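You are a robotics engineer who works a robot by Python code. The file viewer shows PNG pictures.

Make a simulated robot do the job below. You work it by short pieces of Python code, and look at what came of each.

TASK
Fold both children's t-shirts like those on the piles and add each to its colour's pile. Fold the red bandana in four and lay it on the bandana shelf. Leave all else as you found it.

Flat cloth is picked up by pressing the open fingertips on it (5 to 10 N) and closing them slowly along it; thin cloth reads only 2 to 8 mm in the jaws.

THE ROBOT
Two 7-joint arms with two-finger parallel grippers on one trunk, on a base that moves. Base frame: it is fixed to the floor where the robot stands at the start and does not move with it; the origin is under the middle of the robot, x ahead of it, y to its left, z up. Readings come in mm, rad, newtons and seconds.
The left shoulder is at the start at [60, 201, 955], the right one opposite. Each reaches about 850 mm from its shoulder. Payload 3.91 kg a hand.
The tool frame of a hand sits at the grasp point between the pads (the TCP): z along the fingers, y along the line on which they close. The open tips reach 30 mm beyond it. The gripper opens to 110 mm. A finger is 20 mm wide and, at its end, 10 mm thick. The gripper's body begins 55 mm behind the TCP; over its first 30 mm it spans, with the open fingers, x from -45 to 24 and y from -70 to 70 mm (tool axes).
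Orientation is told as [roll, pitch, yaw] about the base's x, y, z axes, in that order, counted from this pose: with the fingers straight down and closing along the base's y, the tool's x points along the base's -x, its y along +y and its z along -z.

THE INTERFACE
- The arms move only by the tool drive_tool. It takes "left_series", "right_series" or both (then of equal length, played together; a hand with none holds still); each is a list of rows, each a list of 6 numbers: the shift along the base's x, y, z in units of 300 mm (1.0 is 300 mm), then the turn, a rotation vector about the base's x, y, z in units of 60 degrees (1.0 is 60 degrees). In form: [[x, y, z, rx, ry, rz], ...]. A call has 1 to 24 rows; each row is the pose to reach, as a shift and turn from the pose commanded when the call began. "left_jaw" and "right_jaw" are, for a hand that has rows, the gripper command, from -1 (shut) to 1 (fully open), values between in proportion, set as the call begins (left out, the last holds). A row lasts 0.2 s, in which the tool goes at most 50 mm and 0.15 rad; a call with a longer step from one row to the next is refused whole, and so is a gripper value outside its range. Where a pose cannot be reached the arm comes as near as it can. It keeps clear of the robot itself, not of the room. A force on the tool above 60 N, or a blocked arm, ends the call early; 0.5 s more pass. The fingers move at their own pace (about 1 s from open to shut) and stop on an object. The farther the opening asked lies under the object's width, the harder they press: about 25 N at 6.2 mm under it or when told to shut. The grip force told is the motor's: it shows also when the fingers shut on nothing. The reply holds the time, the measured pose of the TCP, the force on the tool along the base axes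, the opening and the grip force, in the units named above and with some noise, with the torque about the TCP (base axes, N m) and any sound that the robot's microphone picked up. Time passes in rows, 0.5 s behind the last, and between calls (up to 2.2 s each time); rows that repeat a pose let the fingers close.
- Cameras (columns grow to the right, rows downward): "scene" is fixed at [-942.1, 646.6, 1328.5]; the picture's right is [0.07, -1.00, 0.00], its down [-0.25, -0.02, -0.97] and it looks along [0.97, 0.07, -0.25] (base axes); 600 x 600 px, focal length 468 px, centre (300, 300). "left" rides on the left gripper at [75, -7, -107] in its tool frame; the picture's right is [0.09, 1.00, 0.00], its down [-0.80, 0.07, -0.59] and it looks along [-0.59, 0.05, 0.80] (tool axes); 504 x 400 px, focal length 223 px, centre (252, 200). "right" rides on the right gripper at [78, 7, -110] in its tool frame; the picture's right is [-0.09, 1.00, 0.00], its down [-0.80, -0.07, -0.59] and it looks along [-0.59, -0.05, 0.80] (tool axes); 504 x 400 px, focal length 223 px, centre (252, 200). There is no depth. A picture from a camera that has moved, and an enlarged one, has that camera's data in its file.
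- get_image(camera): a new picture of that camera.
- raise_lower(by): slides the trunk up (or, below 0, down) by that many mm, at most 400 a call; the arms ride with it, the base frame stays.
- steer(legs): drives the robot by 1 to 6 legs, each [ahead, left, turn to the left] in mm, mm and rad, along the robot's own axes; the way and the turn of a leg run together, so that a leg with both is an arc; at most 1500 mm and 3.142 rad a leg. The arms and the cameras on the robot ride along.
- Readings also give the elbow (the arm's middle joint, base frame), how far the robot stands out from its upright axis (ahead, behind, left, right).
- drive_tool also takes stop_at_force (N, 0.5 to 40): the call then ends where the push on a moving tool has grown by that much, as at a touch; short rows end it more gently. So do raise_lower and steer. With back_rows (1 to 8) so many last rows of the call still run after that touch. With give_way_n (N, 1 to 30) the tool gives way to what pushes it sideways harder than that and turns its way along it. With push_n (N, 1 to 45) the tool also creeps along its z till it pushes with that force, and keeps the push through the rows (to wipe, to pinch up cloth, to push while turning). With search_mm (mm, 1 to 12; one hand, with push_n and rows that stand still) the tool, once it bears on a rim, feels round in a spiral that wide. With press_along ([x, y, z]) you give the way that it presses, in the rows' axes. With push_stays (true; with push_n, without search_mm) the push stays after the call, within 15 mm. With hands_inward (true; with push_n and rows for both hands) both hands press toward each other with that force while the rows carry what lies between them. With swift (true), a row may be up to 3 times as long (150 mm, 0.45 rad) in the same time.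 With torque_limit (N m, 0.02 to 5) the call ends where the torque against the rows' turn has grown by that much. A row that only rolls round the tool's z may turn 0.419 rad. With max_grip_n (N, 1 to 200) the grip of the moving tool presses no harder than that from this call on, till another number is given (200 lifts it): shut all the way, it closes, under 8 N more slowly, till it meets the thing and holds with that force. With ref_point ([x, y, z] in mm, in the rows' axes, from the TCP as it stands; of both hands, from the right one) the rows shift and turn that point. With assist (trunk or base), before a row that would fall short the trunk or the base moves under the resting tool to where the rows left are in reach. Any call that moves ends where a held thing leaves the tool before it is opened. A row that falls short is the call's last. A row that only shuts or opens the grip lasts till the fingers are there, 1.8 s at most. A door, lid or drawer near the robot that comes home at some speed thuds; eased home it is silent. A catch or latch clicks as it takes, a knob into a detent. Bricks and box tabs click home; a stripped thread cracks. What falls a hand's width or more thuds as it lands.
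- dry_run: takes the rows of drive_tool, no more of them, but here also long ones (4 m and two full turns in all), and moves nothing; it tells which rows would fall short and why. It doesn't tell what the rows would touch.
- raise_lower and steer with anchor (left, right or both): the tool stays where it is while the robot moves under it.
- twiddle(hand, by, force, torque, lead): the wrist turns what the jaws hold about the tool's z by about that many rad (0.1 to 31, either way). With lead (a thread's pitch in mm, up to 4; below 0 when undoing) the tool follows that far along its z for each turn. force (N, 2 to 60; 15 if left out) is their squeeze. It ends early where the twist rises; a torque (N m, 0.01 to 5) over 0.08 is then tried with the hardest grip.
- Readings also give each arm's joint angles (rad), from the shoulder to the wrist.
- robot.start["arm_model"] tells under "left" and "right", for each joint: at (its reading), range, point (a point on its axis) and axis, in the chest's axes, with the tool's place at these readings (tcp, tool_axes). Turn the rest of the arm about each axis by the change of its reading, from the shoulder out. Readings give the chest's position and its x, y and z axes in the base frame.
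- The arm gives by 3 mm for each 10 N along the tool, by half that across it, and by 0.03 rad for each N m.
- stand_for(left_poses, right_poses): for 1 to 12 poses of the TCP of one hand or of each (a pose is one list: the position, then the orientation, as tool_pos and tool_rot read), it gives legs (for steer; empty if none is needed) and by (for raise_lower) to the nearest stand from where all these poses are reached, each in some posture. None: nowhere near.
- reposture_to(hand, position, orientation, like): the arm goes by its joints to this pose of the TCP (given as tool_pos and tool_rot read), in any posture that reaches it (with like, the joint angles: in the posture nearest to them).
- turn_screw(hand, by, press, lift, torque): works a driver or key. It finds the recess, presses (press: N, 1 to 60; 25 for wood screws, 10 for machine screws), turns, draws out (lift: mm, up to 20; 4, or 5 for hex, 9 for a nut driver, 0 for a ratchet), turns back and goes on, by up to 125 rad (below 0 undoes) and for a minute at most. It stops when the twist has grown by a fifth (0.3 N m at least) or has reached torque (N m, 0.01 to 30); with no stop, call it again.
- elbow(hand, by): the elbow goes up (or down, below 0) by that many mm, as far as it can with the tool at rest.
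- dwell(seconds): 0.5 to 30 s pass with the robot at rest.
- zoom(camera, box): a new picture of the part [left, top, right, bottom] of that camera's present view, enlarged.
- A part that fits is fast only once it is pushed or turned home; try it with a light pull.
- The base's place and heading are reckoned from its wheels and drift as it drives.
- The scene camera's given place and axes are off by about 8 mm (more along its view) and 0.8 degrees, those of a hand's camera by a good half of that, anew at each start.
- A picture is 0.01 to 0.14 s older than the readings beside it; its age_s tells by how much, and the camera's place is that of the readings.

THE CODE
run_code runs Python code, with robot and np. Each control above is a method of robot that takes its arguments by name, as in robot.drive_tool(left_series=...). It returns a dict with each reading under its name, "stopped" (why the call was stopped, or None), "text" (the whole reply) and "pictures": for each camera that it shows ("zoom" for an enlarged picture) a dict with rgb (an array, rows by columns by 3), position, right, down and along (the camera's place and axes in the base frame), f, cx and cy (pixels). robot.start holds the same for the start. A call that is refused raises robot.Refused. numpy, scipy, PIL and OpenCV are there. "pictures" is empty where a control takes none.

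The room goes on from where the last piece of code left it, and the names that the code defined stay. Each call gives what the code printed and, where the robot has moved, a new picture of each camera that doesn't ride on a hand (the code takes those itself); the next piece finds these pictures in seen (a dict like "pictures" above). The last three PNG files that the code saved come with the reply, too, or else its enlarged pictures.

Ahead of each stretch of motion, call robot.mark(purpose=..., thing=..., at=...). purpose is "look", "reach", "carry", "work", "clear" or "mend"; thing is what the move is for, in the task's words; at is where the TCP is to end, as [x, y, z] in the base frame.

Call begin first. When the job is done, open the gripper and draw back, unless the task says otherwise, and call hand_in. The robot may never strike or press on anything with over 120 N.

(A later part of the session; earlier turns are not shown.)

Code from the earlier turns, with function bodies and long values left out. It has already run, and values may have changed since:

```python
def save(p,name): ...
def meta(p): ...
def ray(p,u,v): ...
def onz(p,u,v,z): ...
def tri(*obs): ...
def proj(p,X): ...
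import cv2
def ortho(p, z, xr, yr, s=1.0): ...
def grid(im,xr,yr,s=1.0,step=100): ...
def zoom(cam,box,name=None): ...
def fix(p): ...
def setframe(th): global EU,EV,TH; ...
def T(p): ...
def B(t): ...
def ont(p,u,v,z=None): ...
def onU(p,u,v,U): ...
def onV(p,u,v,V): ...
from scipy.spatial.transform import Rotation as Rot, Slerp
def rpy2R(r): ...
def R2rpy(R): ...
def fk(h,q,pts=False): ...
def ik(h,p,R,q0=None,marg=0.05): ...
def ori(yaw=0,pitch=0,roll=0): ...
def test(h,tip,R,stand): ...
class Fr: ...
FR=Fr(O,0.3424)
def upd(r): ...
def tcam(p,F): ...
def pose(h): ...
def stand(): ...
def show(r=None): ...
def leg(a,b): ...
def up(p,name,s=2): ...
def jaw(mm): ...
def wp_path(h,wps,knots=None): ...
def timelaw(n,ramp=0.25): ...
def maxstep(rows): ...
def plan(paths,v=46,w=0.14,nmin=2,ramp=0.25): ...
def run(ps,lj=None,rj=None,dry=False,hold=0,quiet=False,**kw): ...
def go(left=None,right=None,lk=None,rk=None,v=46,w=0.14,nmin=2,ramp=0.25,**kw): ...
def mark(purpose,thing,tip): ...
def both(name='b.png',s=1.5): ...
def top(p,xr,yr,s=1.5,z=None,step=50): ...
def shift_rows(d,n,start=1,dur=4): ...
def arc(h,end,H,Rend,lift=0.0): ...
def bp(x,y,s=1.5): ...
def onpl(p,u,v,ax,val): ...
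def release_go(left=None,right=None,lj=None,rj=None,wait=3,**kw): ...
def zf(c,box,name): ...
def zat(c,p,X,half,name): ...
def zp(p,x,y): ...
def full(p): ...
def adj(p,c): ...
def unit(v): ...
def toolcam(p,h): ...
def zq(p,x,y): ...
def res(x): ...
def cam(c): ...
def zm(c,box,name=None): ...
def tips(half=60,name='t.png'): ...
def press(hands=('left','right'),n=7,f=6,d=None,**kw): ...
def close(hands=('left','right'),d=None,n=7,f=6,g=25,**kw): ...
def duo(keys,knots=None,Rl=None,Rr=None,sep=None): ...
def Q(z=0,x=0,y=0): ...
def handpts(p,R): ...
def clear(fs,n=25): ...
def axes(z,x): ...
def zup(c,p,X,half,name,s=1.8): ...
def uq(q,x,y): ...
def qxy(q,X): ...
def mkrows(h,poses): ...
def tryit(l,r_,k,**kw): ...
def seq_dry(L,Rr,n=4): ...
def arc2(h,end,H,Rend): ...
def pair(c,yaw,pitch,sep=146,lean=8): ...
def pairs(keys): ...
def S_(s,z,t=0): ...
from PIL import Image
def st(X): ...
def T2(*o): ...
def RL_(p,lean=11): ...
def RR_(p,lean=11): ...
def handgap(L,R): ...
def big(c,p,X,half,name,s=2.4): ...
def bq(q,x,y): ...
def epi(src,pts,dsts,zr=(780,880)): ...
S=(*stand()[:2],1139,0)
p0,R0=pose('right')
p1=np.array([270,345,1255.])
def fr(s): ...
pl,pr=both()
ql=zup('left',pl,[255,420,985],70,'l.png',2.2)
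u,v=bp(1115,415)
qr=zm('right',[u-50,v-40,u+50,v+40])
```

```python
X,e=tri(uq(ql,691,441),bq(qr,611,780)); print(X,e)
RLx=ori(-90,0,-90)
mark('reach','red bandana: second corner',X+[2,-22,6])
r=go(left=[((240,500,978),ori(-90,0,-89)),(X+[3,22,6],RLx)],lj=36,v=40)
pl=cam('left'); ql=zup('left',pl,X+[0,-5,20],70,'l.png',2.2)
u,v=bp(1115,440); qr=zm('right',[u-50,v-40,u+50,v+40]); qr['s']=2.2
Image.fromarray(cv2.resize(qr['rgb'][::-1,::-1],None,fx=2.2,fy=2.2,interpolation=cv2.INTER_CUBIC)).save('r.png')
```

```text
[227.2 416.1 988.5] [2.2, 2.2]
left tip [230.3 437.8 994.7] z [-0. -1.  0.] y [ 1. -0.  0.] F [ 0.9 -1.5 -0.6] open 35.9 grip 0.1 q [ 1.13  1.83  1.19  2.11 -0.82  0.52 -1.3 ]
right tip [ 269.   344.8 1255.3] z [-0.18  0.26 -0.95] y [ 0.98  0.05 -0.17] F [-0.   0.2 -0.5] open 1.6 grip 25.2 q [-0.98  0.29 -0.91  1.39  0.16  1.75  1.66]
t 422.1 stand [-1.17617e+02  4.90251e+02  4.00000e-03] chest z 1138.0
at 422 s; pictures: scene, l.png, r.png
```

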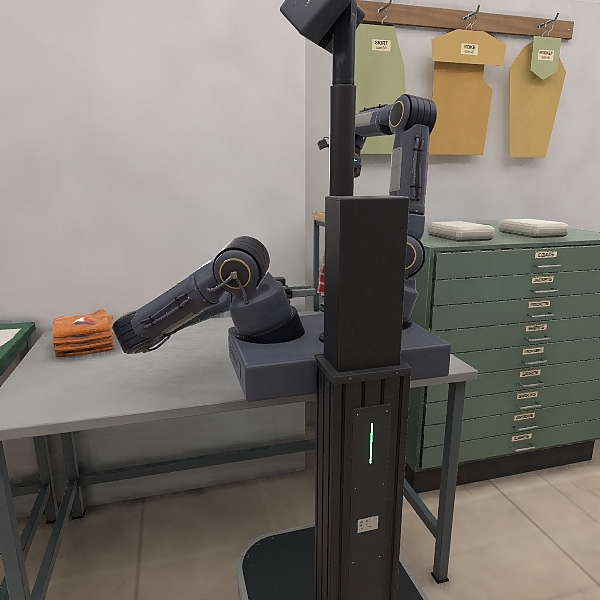

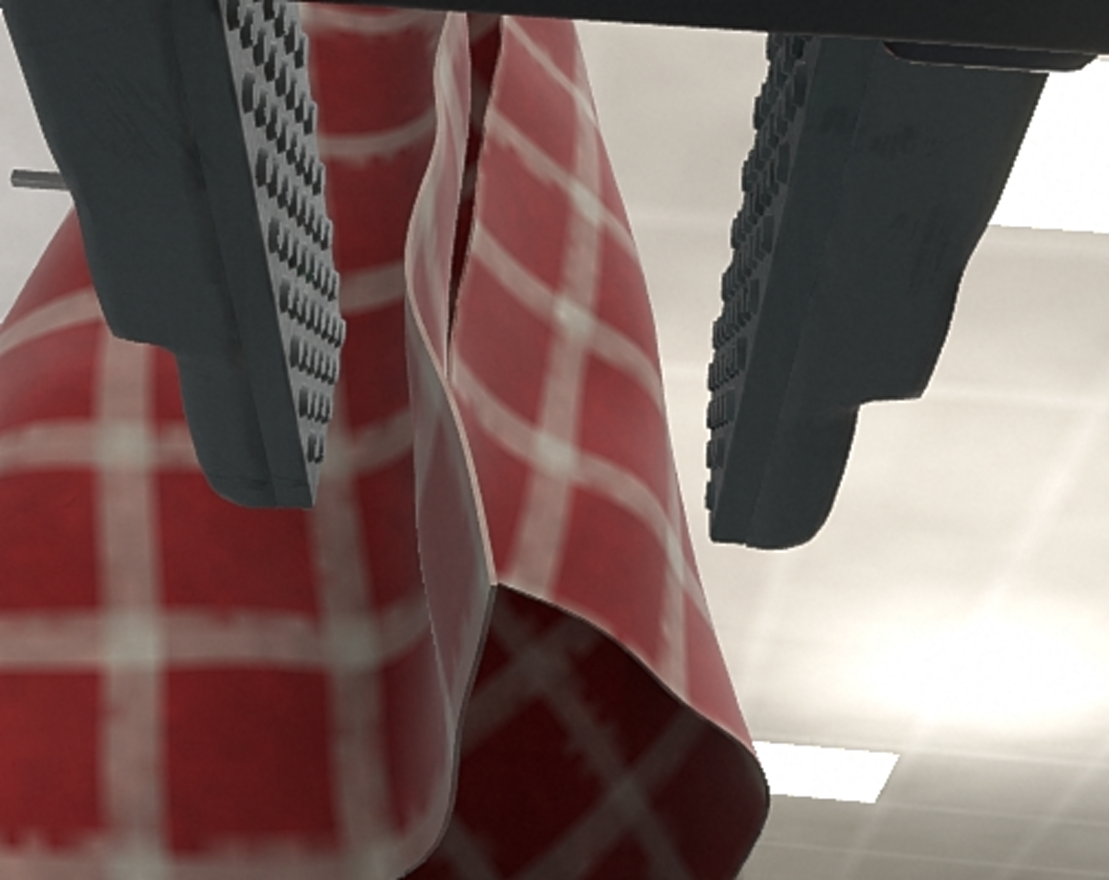

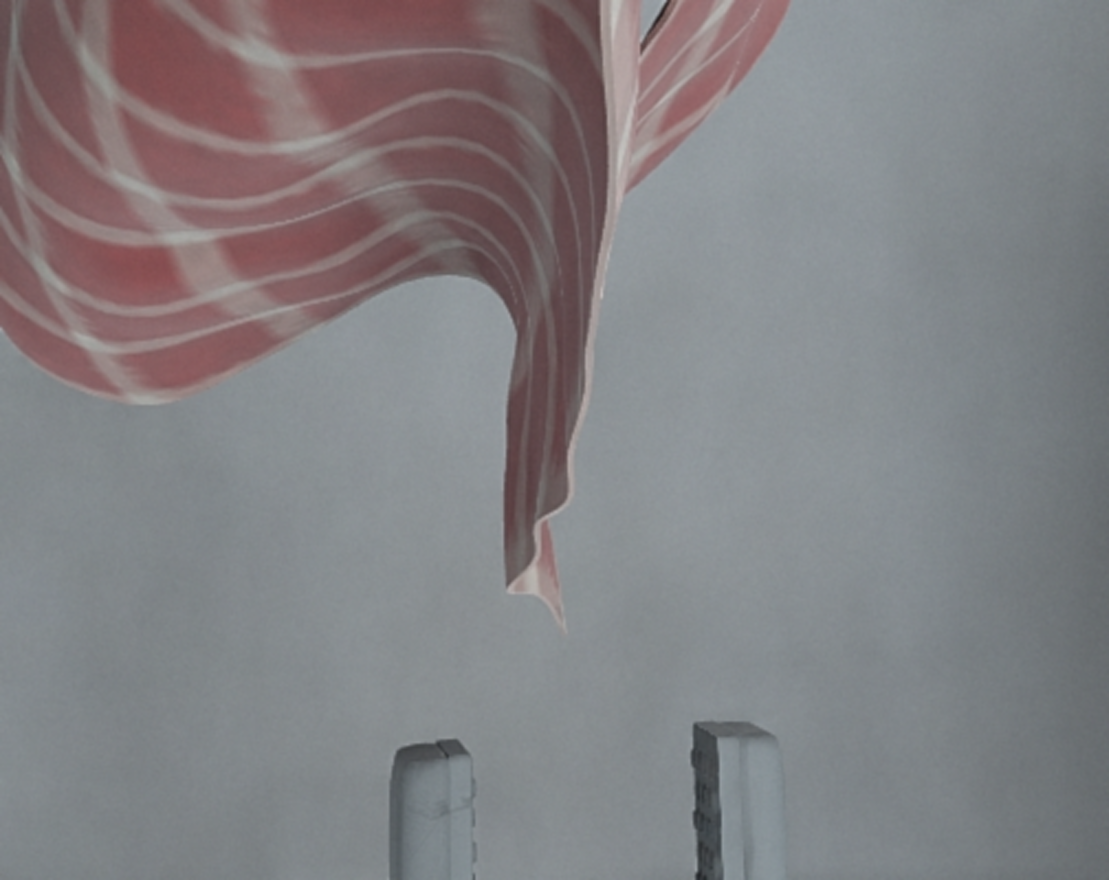

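```python
X,e=tri(uq(ql,495,583),bq(qr,566,632)); print(X,e)
r=go(left=[(X+[5,-21,7],RLx)],v=25)
pl=cam('left'); ql=zup('left',pl,X+[0,-15,15],70,'l.png',2.2)
u,v=bp(1115,440); qr=zm('right',[u-50,v-40,u+50,v+40]); qr['s']=2.2
Image.fromarray(cv2.resize(qr['rgb'][::-1,::-1],None,fx=2.2,fy=2.2,interpolation=cv2.INTER_CUBIC)).save('r.png')
```

```text
[231.7 421.6 985.9] [0.3, 0.3]
left tip [236.  400.5 993. ] z [-0. -1.  0.] y [ 1. -0.  0.] F [ 0.8 -1.4 -0.4] open 35.9 grip 0.2 q [ 1.    1.84  1.16  2.07 -0.86  0.41 -1.26]
right tip [ 268.9  344.8 1255.4] z [-0.18  0.26 -0.95] y [ 0.98  0.05 -0.17] F [-0.1  0.1 -0.5] open 1.6 grip 25.1 q [-0.98  0.29 -0.91  1.39  0.16  1.75  1.66]
t 423.4 stand [-1.17617e+02  4.90251e+02  4.00000e-03] chest z 1138.0
at 424 s; pictures: scene, l.png, r.png
```

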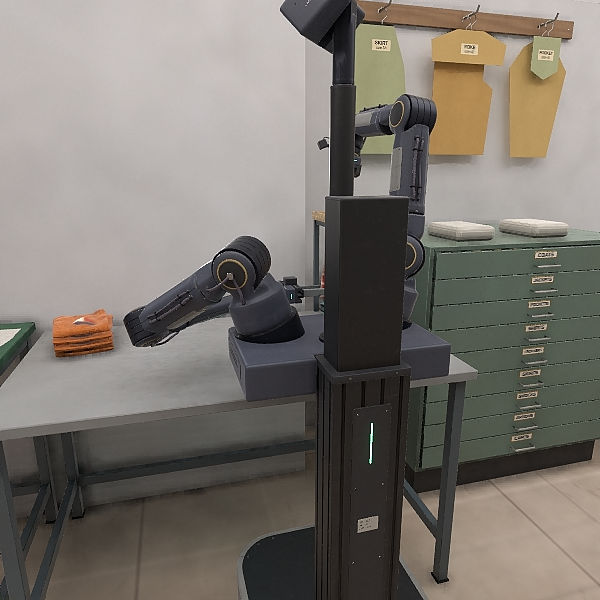

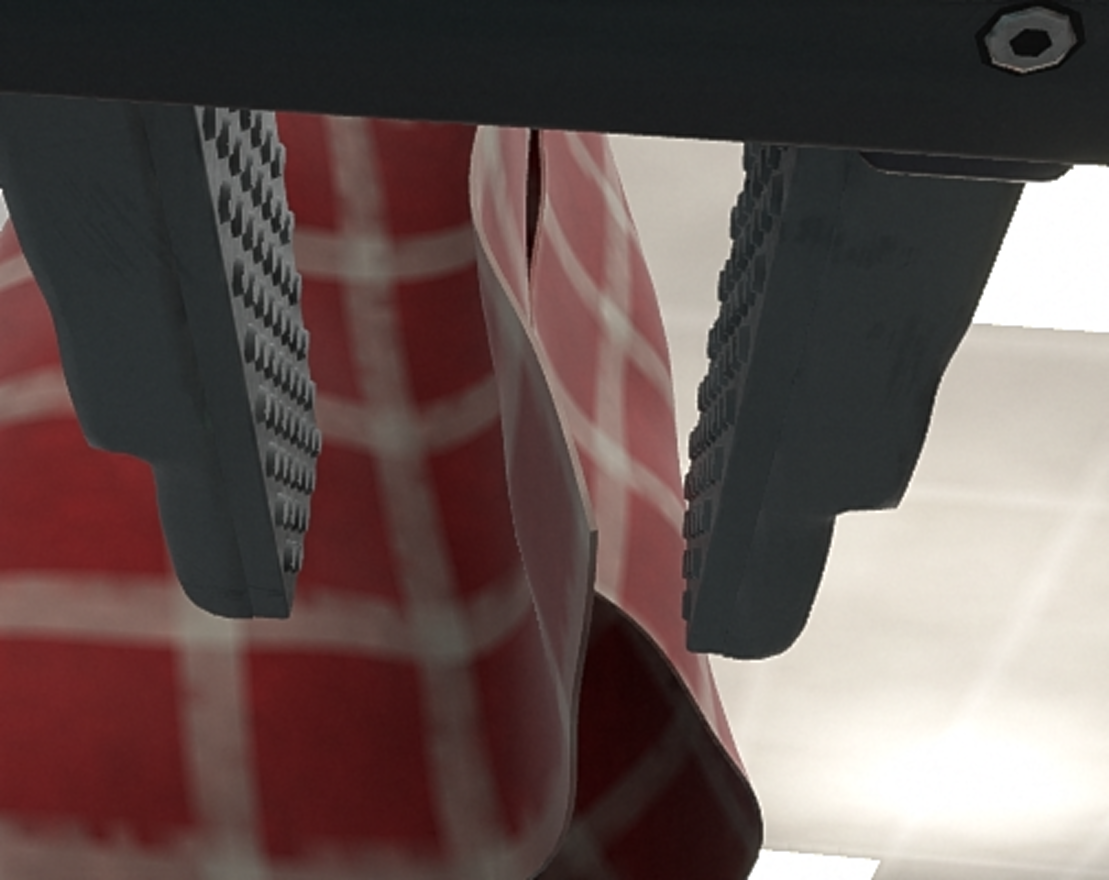

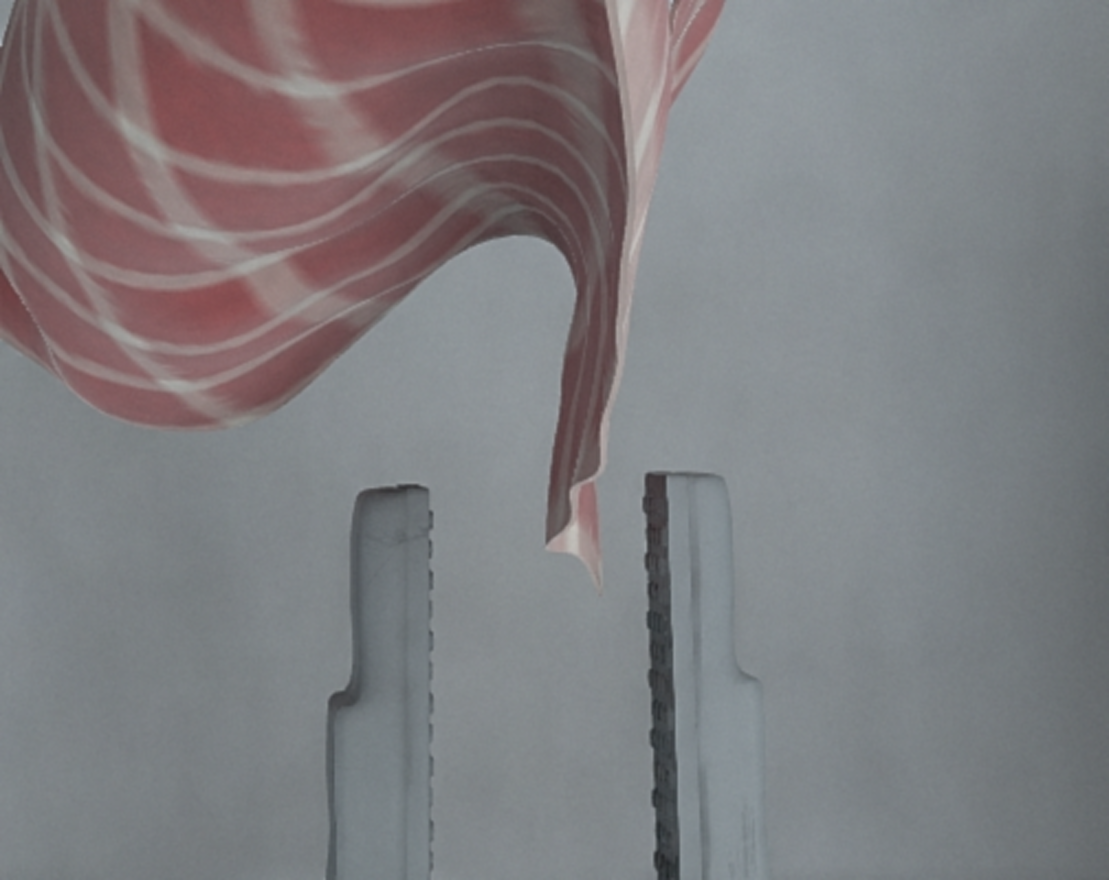

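```python
def RB(yaw,roll,pitch=0): return Q(0,0,-pitch)@Q(0,roll)@ori(yaw)
mark('work','red bandana: take the second corner and spread it',(390,770,1100))
r=close(('left',),d={'left':[-4,-5,0]},n=4,f=0,g=25)
(a0,Ra0),(b0,Rb0)=pose('left'),pose('right'); print(np.linalg.norm(a0-b0))
c0=(a0+b0)/2; d0=a0-b0; c1=np.array([385,640,1095.]); d1=np.array([0,258.,0])
def mkspread(sg,R0,R1):
    sl=Slerp([0,1],Rot.from_matrix([R0,R1])); rv=Rot.align_vectors([d1],[d0])[0].as_rotvec()
    def f(s):
        k=min(1,s*4); ln=np.linalg.norm(d0)*(1-k)+258*k
        d=Rot.from_rotvec(rv*s).apply(d0/np.linalg.norm(d0))*ln
        return c0+(c1-c0)*s+[0,0,25*np.sin(np.pi*s)]+sg*d/2,sl(s).as_matrix()
    return f
fl,fr=mkspread(1,Ra0,RB(-90,-14,5)),mkspread(-1,Rb0,RB(-90,72,5))
print(clear([fl]),clear([fr]))
r=go(left=fl,right=fr,dry=True)
tips(70)
```

```text
left tip [232.9 395.6 993. ] z [-0. -1. -0.] y [ 1. -0. -0.] F [ 0.9 -1.6 -0.5] open 2.0 grip 24.4 q [ 0.98  1.84  1.15  2.08 -0.86  0.38 -1.26]
right tip [ 269.1  344.6 1255.3] z [-0.18  0.26 -0.95] y [ 0.98  0.05 -0.17] F [-0.1  0.1 -0.4] open 1.6 grip 24.6 q [-0.98  0.29 -0.91  1.39  0.16  1.75  1.66]
t 425.5 stand [-1.17617e+02  4.90251e+02  4.00000e-03] chest z 1138.0
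269.6238174554698
{'tray': 293, 'brL': 351, 'brR': 495, 'cab': 578, 'table': 111, 'wall': 302} {'tray': 60, 'brL': 141, 'brR': 211, 'cab': 309, 'table': 292, 'wall': 294}
13 rows; every row is in reach
at 427 s; pictures: scene, t.png
```

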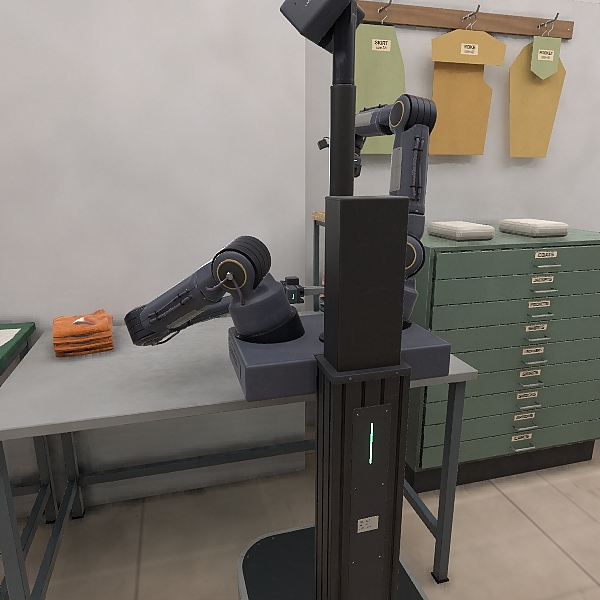

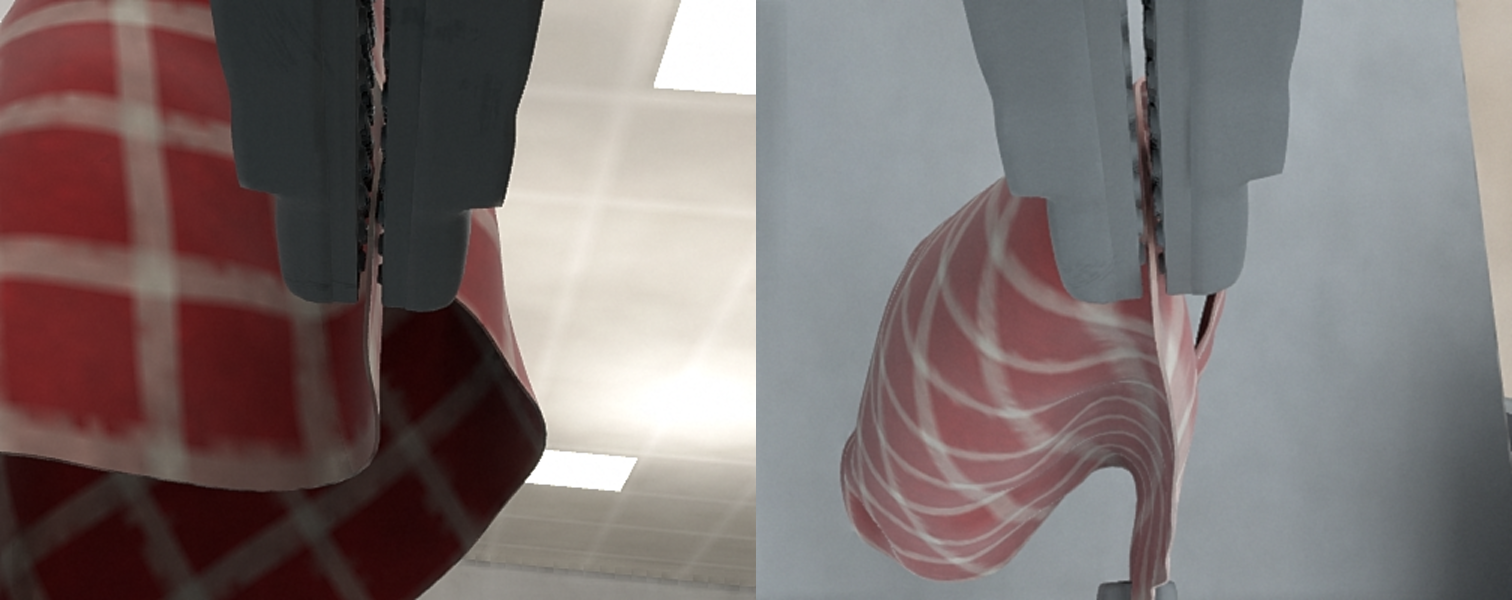

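```python
r=go(left=fl,right=fr,v=40)
print(FR.T(r['left_elbow']),FR.T(r['right_elbow']))
pl,pr=both()
p=cam('scene'); u,v=proj(p,[385,640,960]); qs=zm('scene',[u-90,v-90,u+90,v+90],'s.png')
```

```text
left tip [ 384.5  769.2 1095.1] z [ 0.09 -0.24 -0.97] y [1.   0.   0.09] F [ 0.3 -1.  -0.1] open 2.0 grip 25.5 q [ 0.94  0.77  1.38  1.5  -0.9   1.46 -1.14]
right tip [ 385.7  512.  1095.2] z [ 0.03  0.95 -0.31] y [ 1.   -0.01  0.09] F [-0.  -0.1 -0.4] open 1.6 grip 24.7 q [-0.37  0.77 -0.51  1.68  1.37  1.33  0.69]
t 430.1 stand [-1.17617e+02  4.90251e+02  4.00000e-03] chest z 1138.7
[  80.22065287  957.12895446 1301.        ] [ 161.96308592  289.95568263 1396.        ]
at 432 s; pictures: scene, b.png, s.png
```

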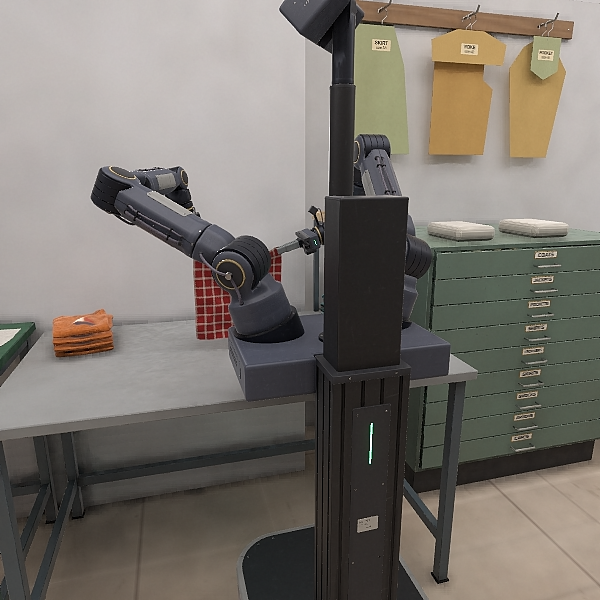

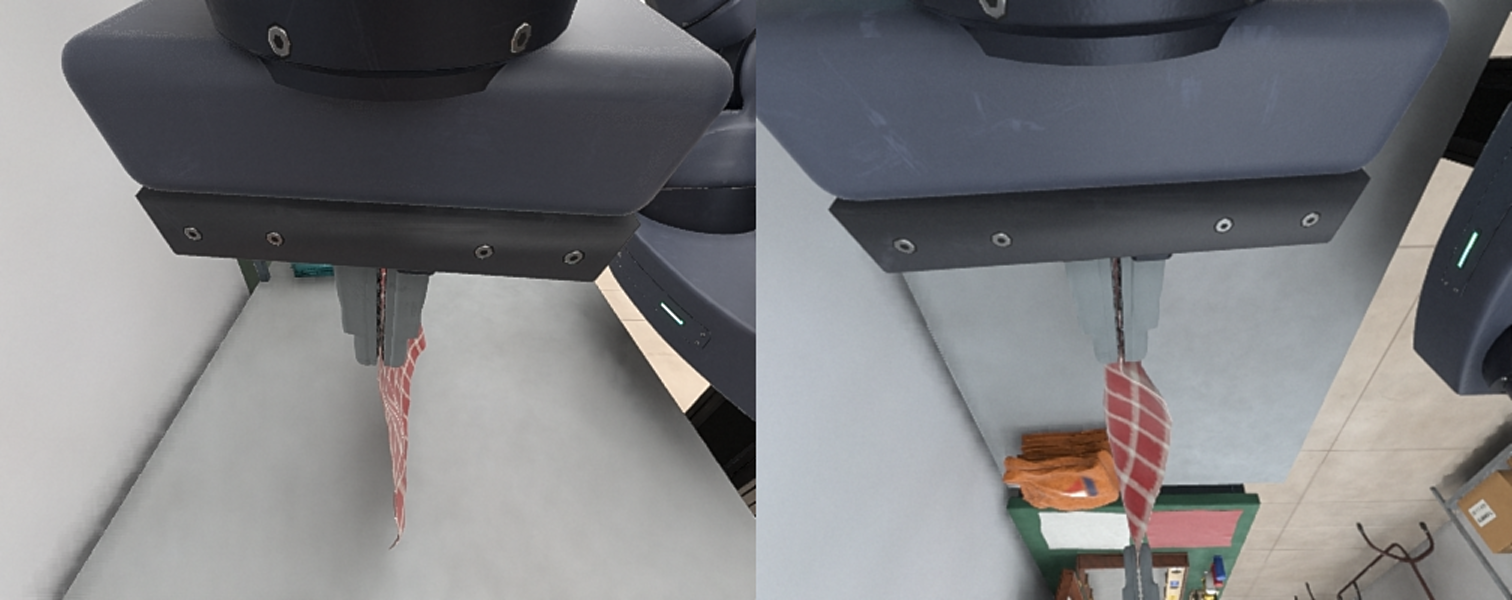

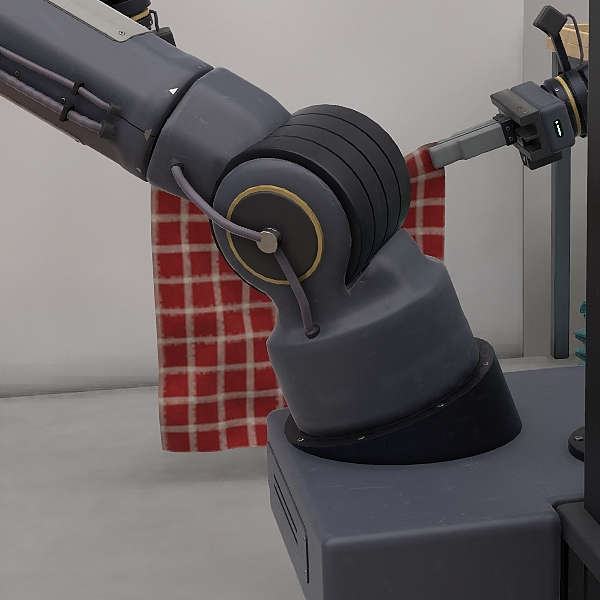

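```python
pl=cam('left'); pr=cam('right'); ql=zat('left',pl,[385,720,830],110,'l.png'); qr=zat('right',pr,[385,620,1090],110,'r.png')
print('A',onpl(qs,162,448,0,385),'bottom mid',onpl(qs,265,444,0,385),'left edge',onpl(qs,152,190,0,385),'right edge',onpl(qs,445,170,0,385),onpl(qs,444,255,0,385),'top r',onpl(qs,432,144,0,385))
print(tri((qs,162,448),(pl,*bp(390,548))))
u,v=proj(p,[385,520,1090]); q=zm('scene',[u-25,v-25,u+25,v+25],'s.png'); qs2=q
print(proj(q,pose('right')[0]))
```

```text
A [385.  780.9 821.4] bottom mid [385.  681.5 816.1] left edge [ 385.   775.9 1074.8] right edge [ 385.   495.9 1081.2] [385.  497.9 996.3] top r [ 385.   508.5 1107.2]
(array([389. , 781.4, 819.9]), [0.7, 0.7])
[330.52191217 286.65580103]
at 432 s; pictures: l.png, r.png, s.png
```

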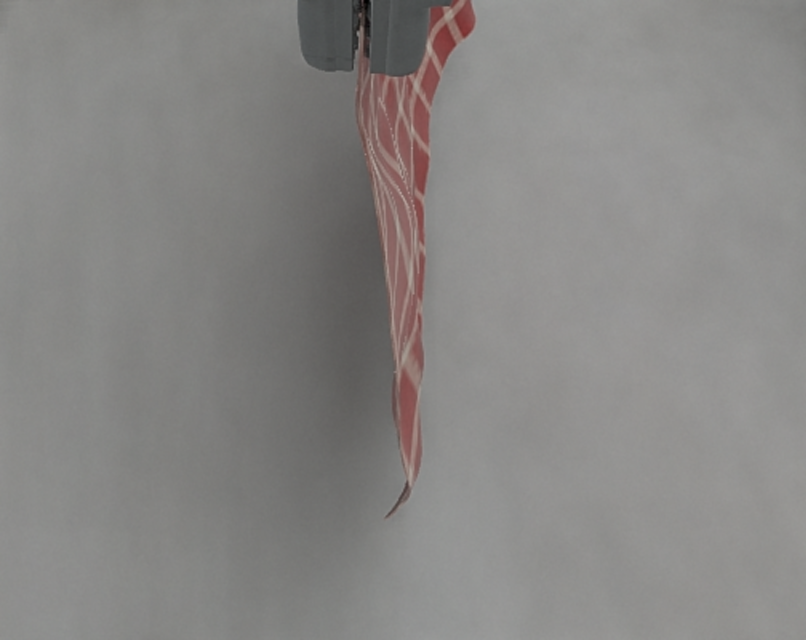

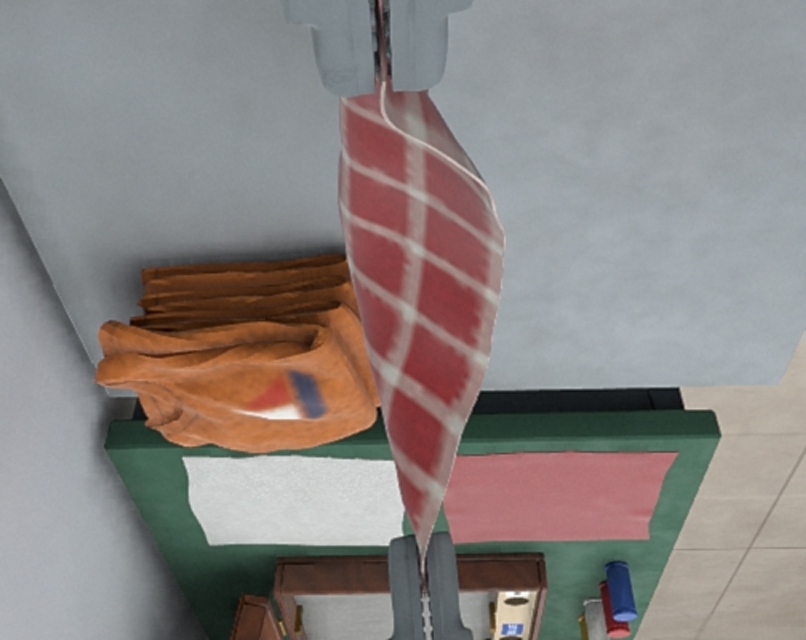

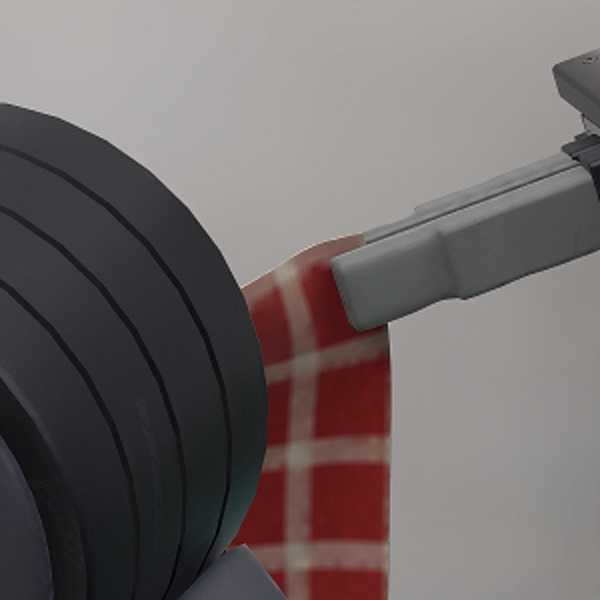

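```python
def duoB(keys,Vc=640,sep=263):
    L=[((u,Vc+sep/2,z),RB(-90,-14,p)) for u,z,p,rr in keys]; Rr=[((u,Vc-sep/2,z),RB(-90,rr,p)) for u,z,p,rr in keys]; return L,Rr
L,Rr=duoB([(380,1068,5,72),(345,1035,7,72),(280,985,8,72),(200,930,6,70),(125,888,2,68)])
fl,fr=wp_path('left',L),wp_path('right',Rr)
print(clear([fl]),clear([fr]))
r=go(left=fl,right=fr,v=30,dry=True)
if 'every row' in r['text']:
    mark('work','red bandana: lay its lower half on the table',(125,640,888))
    r=go(left=fl,right=fr,v=30)
    pl,pr=both()
    Image.fromarray(np.hstack([np.array(top(q,(60,460),(440,840),s=1.7,z=781)) for q in (pl,pr)])).save('o.png')
```

```text
{'tray': 454, 'brL': 476, 'brR': 678, 'cab': 832, 'table': 182, 'wall': 303} {'tray': 63, 'brL': 145, 'brR': 214, 'cab': 305, 'table': 96, 'wall': 294}
16 rows; every row is in reach
left tip [125.  771.9 887.8] z [ 0.04 -0.25 -0.97] y [1.   0.   0.04] F [ 0.5 -0.9  0. ] open 2.0 grip 24.5 q [ 1.69  0.8   1.26  2.45 -1.33  0.85 -1.  ]
right tip [125.8 508.6 889. ] z [ 0.01  0.93 -0.38] y [1.   0.   0.04] F [ 0.2 -0.2 -0.4] open 1.6 grip 25.1 q [-0.16  1.24 -0.41  2.39  1.76  1.27 -0.52]
t 435.1 stand [-1.17617e+02  4.90251e+02  4.00000e-03] chest z 1138.2
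at 435 s; pictures: scene, b.png, o.png
```

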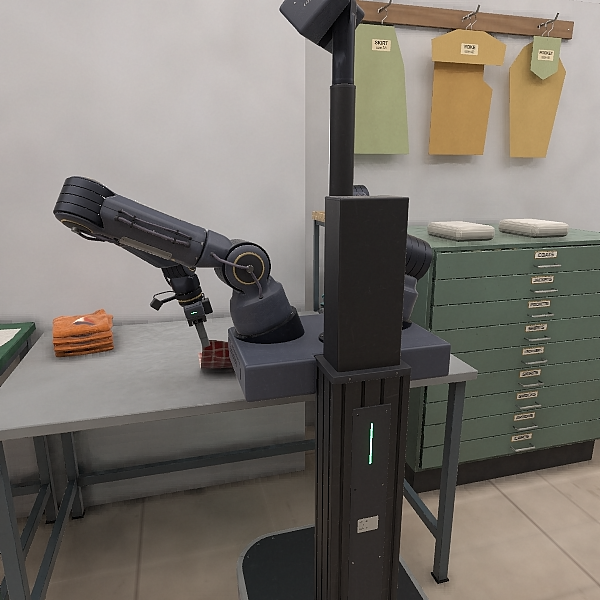

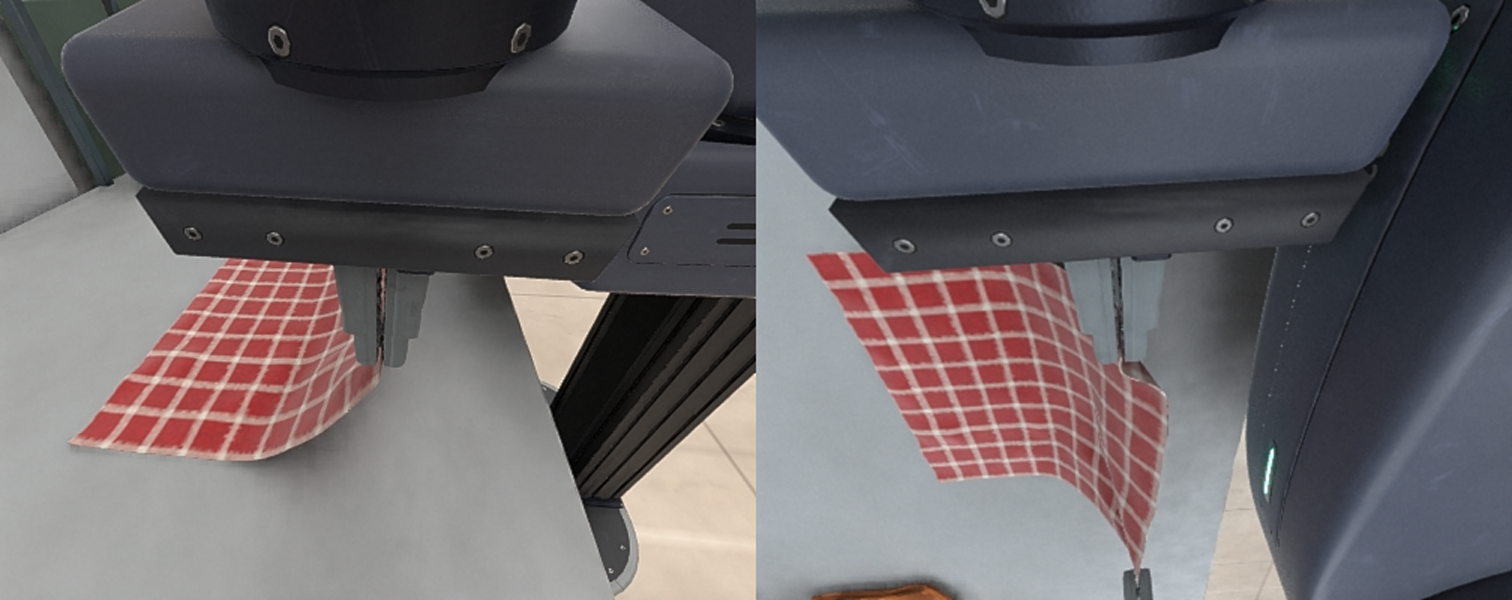

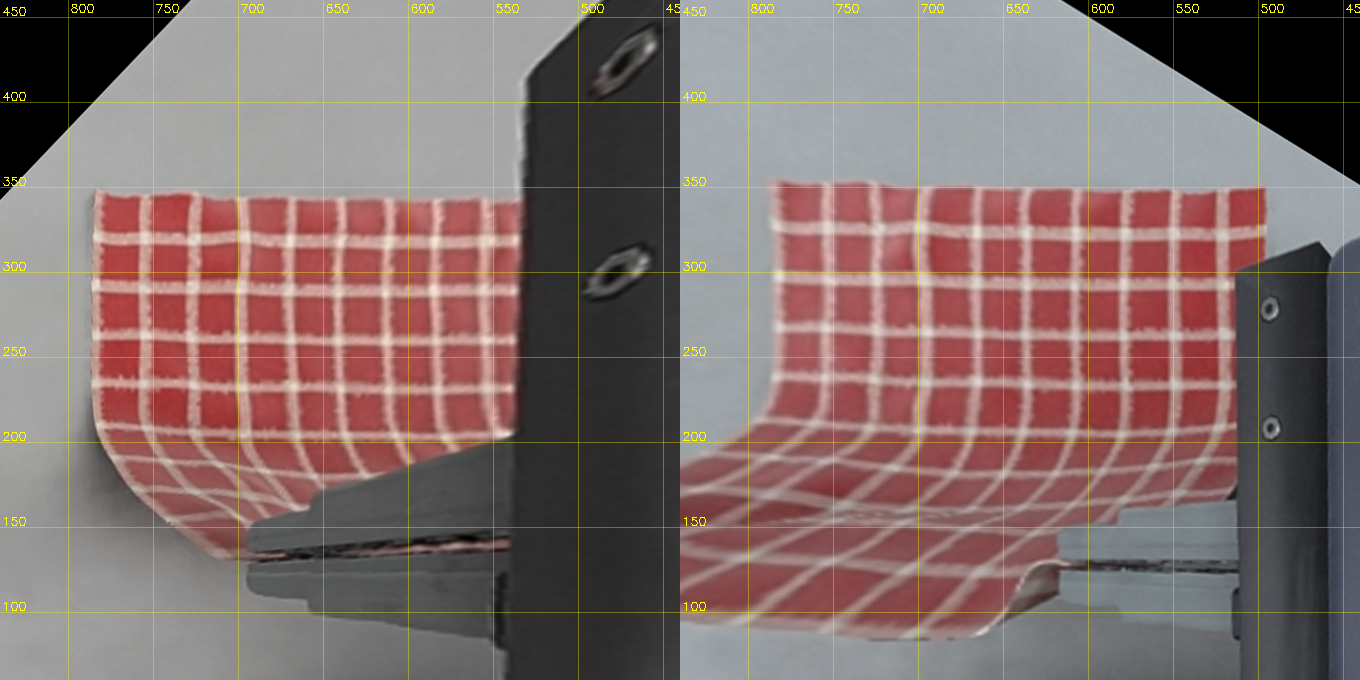

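```python
keys=[(190,905,-5,62),(262,885,-15,54),(306,836,-24,48),(326,796,-30,45)]
L=[((u+1,771.5,z-1),RB(-90,-14,p*1.25)) for u,z,p,rr in keys]; Rr=[((u,509,z+1),RB(-90,rr,p*0.95)) for u,z,p,rr in keys]
fl,fr=wp_path('left',L),wp_path('right',Rr)
print(clear([fl]),clear([fr]))
r=go(left=fl,right=fr,v=30,dry=True)
if 'every row' in r['text']:
    mark('work','red bandana: first fold',(326,640,796))
    r=go(left=fl,right=fr,v=30)
    pl,pr=both()
    tips(110)
```

```text
{'tray': 497, 'brL': 514, 'brR': 715, 'cab': 828, 'table': 33, 'wall': 208} {'tray': 147, 'brL': 188, 'brR': 295, 'cab': 346, 'table': 8, 'wall': 278}
12 rows; every row is in reach
left tip [327.1 771.2 795. ] z [-0.59 -0.24 -0.77] y [ 0.79 -0.   -0.61] F [ 0.1 -0.6 -0.1] open 2.0 grip 25.1 q [ 0.7   1.43  0.85  1.05 -0.98  1.68 -1.24]
right tip [325.6 509.5 796.5] z [-0.33  0.71 -0.62] y [ 0.88 -0.01 -0.48] F [ 0.2 -0.2 -0.3] open 1.6 grip 24.6 q [-0.32  1.43 -0.57  1.39  1.19  1.24  1.05]
t 438.1 stand [-1.17617e+02  4.90251e+02  4.00000e-03] chest z 1138.2
at 438 s; pictures: scene, b.png, t.png
```

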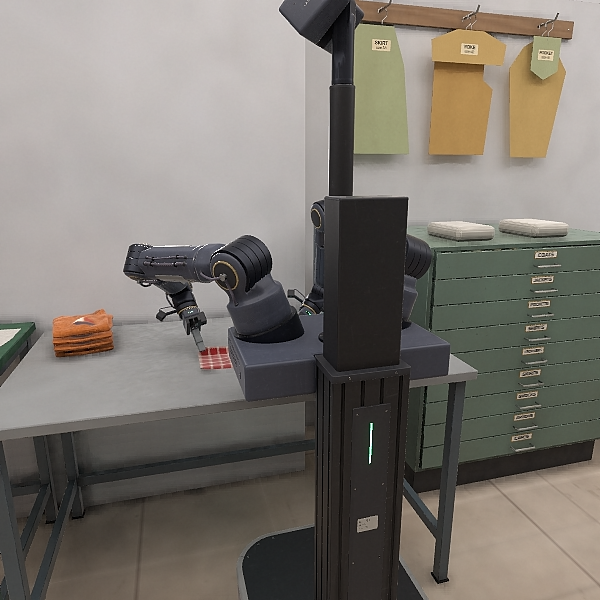

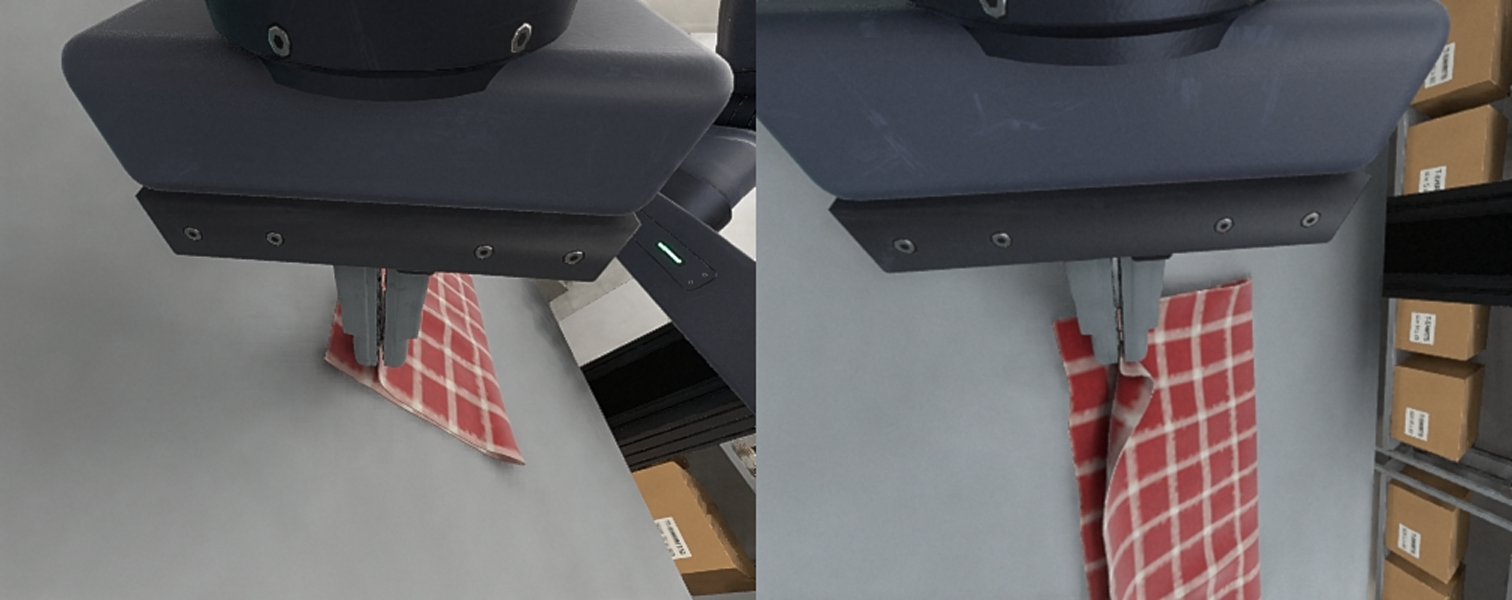

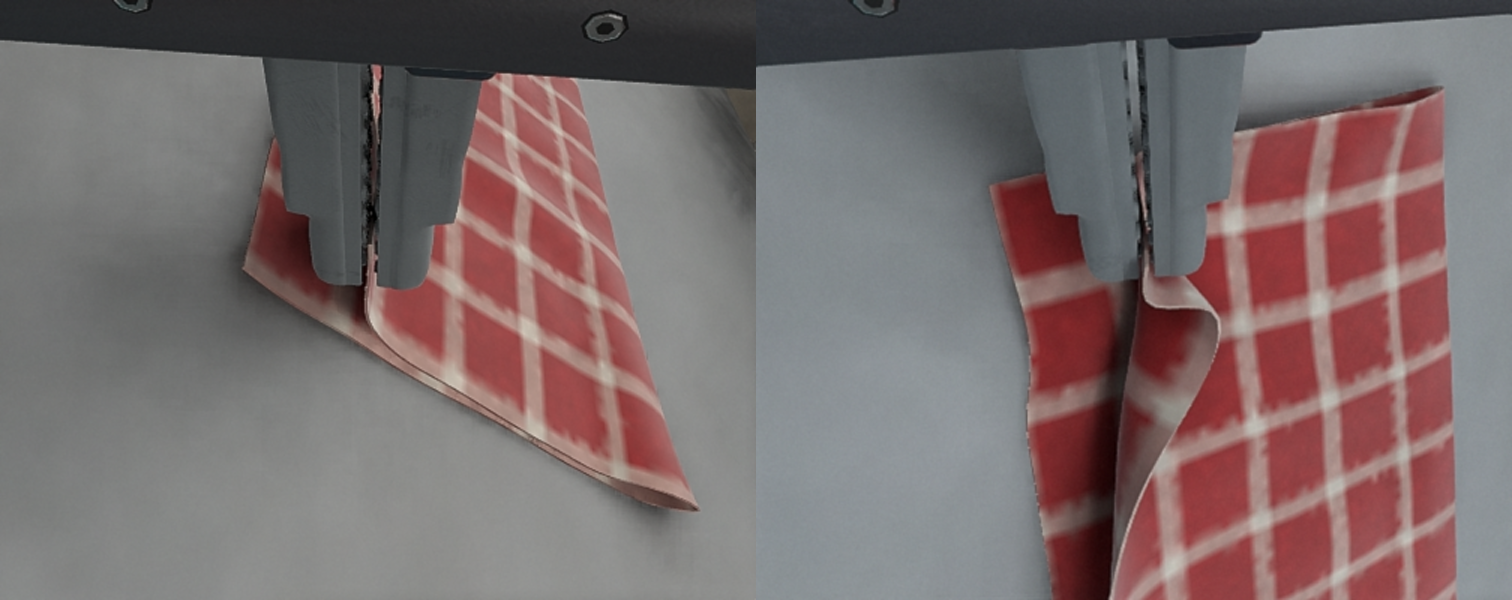

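```python
print('fold L',onz(pl,*bp(523,463),783).round(1),'fold R',onz(pr,*bp(1250,280),783).round(1),'far L',onz(pl,*bp(325,358),781).round(1),'far R',onz(pr,*bp(1053,322),781).round(1))
p=cam('scene'); u,v=proj(p,[290,730,790]); qs=zm('scene',[u-32,v-32,u+32,v+32],'s.png')
Image.fromarray(np.hstack([np.array(top(q,(150,400),(460,820),s=2,z=783)) for q in (pl,pr)])).save('o.png')
```

```text
fold L [201.1 779.9 783. ] fold R [211.9 491.5 783. ] far L [349.5 783.2 781. ] far R [349.7 495.5 781. ]
at 438 s; pictures: s.png, o.png
```

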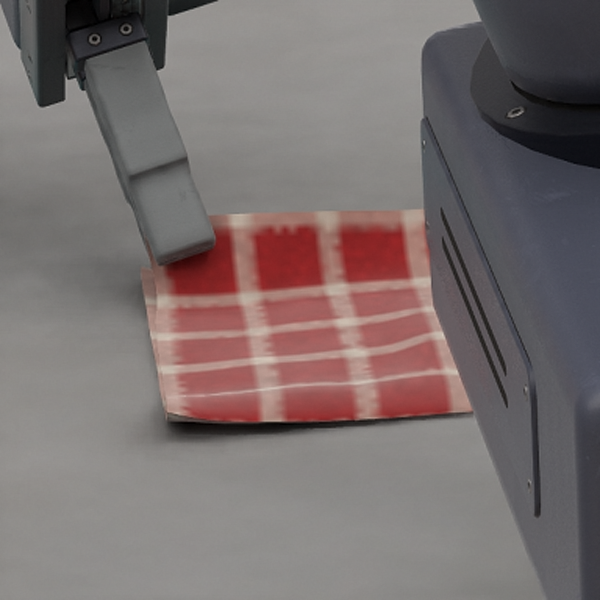

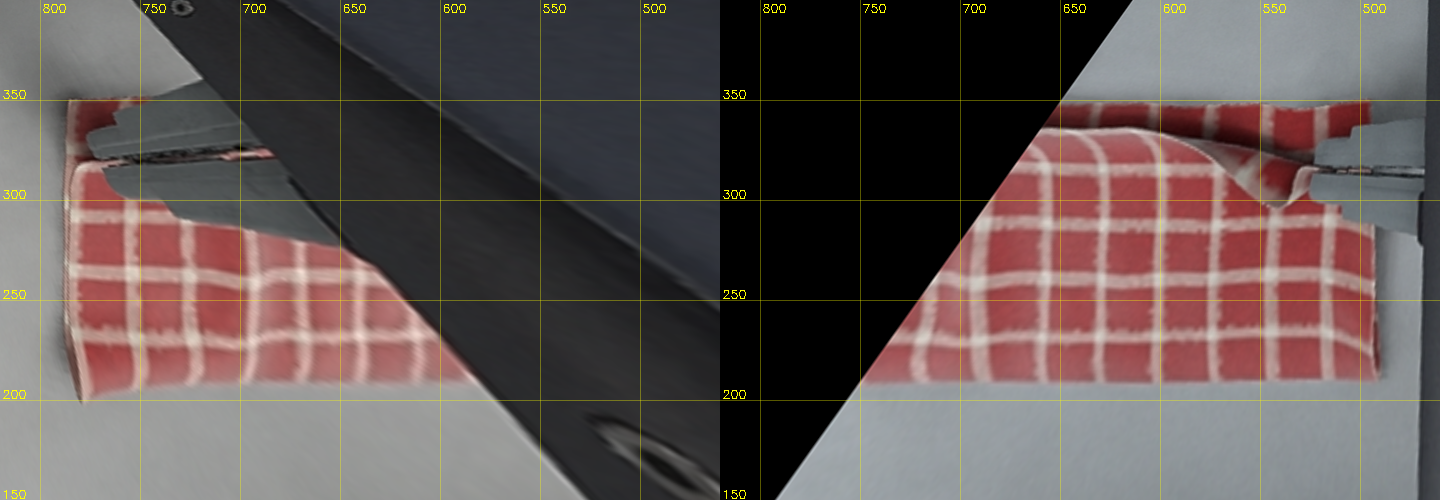

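```python
(a0,Ra0),(b0,Rb0)=pose('left'),pose('right')
Lm,Rm=pair([280,639,860],-90,0,sep=108,lean=8)
print(Lm[0],Rm[0],handgap(Lm,Rm))
L=[(a0-30*Ra0[:,2]+[10,0,-2],Ra0),((370,760,865),Q(-25)@RB(-90,-12,-22)),Lm]
Rr=[(b0-30*Rb0[:,2]+[12,0,-1],Rb0),((330,505,868),Q(20)@RB(-90,32,-12)),((250,560,875),Q(60)@RB(-90,8,5)),Rm]
fl,fr=wp_path('left',L,[0.18,0.45,1]),wp_path('right',Rr,[0.18,0.42,0.73,1])
print(clear([fl]),clear([fr]),min(handgap(fl(s),fr(s)) for s in np.linspace(0,1,30)))
ps=plan({'left':fl,'right':fr},ramp=0.2); ps={h:[pose(h)]*2+p for h,p in ps.items()}
r=run(ps,dry=True)
```

```text
[334. 639. 860.] [226. 639. 860.] 42.535300976469784
{'tray': 313, 'brL': 352, 'brR': 540, 'cab': 651, 'table': 33, 'wall': 180} {'tray': 104, 'brL': 132, 'brR': 268, 'cab': 325, 'table': 8, 'wall': 251} 36.22659637044908
26 rows; every row is in reach
at 438 s; pictures: scene
```

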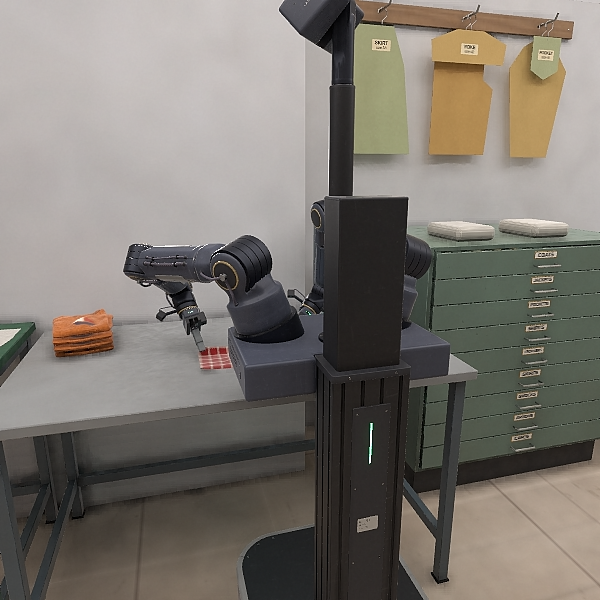

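```python
mark('clear','red bandana',(365,640,860))
L=[(a0+[2,0,3],Ra0),(a0-28*Ra0[:,2]+[12,0,0],Ra0),((372,765,862),Q(-15)@RB(-90,-12,-24))]
Rr=[(b0+[2,0,3],Rb0),(b0-28*Rb0[:,2]+[14,0,1],Rb0),((335,500,865),Q(12)@RB(-90,34,-14))]
fl,fr=wp_path('left',L,[0.3,0.6,1]),wp_path('right',Rr,[0.3,0.6,1])
ps={h:[f(s) for s in np.arange(1,10)/9] for h,f in (('left',fl),('right',fr))}
print([maxstep(mkrows(h,ps[h])) for h in ps])
r=run(ps,lj=17,rj=17,max_grip_n=200)
pl,pr=both()
Image.fromarray(np.hstack([np.array(top(q,(150,400),(460,820),s=2,z=783)) for q in (pl,pr)])).save('o.png')
```

```text
[(np.float64(17.603594367673068), np.float64(0.10098075870946649)), (np.float64(22.334641238344318), np.float64(0.11657662484516923))]
left tip [372.2 765.5 861.4] z [-0.44 -0.1  -0.89] y [ 0.88 -0.24 -0.41] F [ 0.2 -0.8  0.1] open 16.8 grip 0.0 q [ 0.63  1.27  0.92  1.16 -1.07  1.65 -1.4 ]
right tip [335.2 499.8 864.8] z [-0.32  0.5  -0.8 ] y [ 0.95  0.21 -0.24] F [ 0.3  0.1 -0.4] open 16.8 grip 0.0 q [-0.55  1.24 -0.7   1.48  1.01  1.18  0.95]
t 440.9 stand [-1.17617e+02  4.90251e+02  4.00000e-03] chest z 1138.0
at 441 s; pictures: scene, b.png, o.png
```

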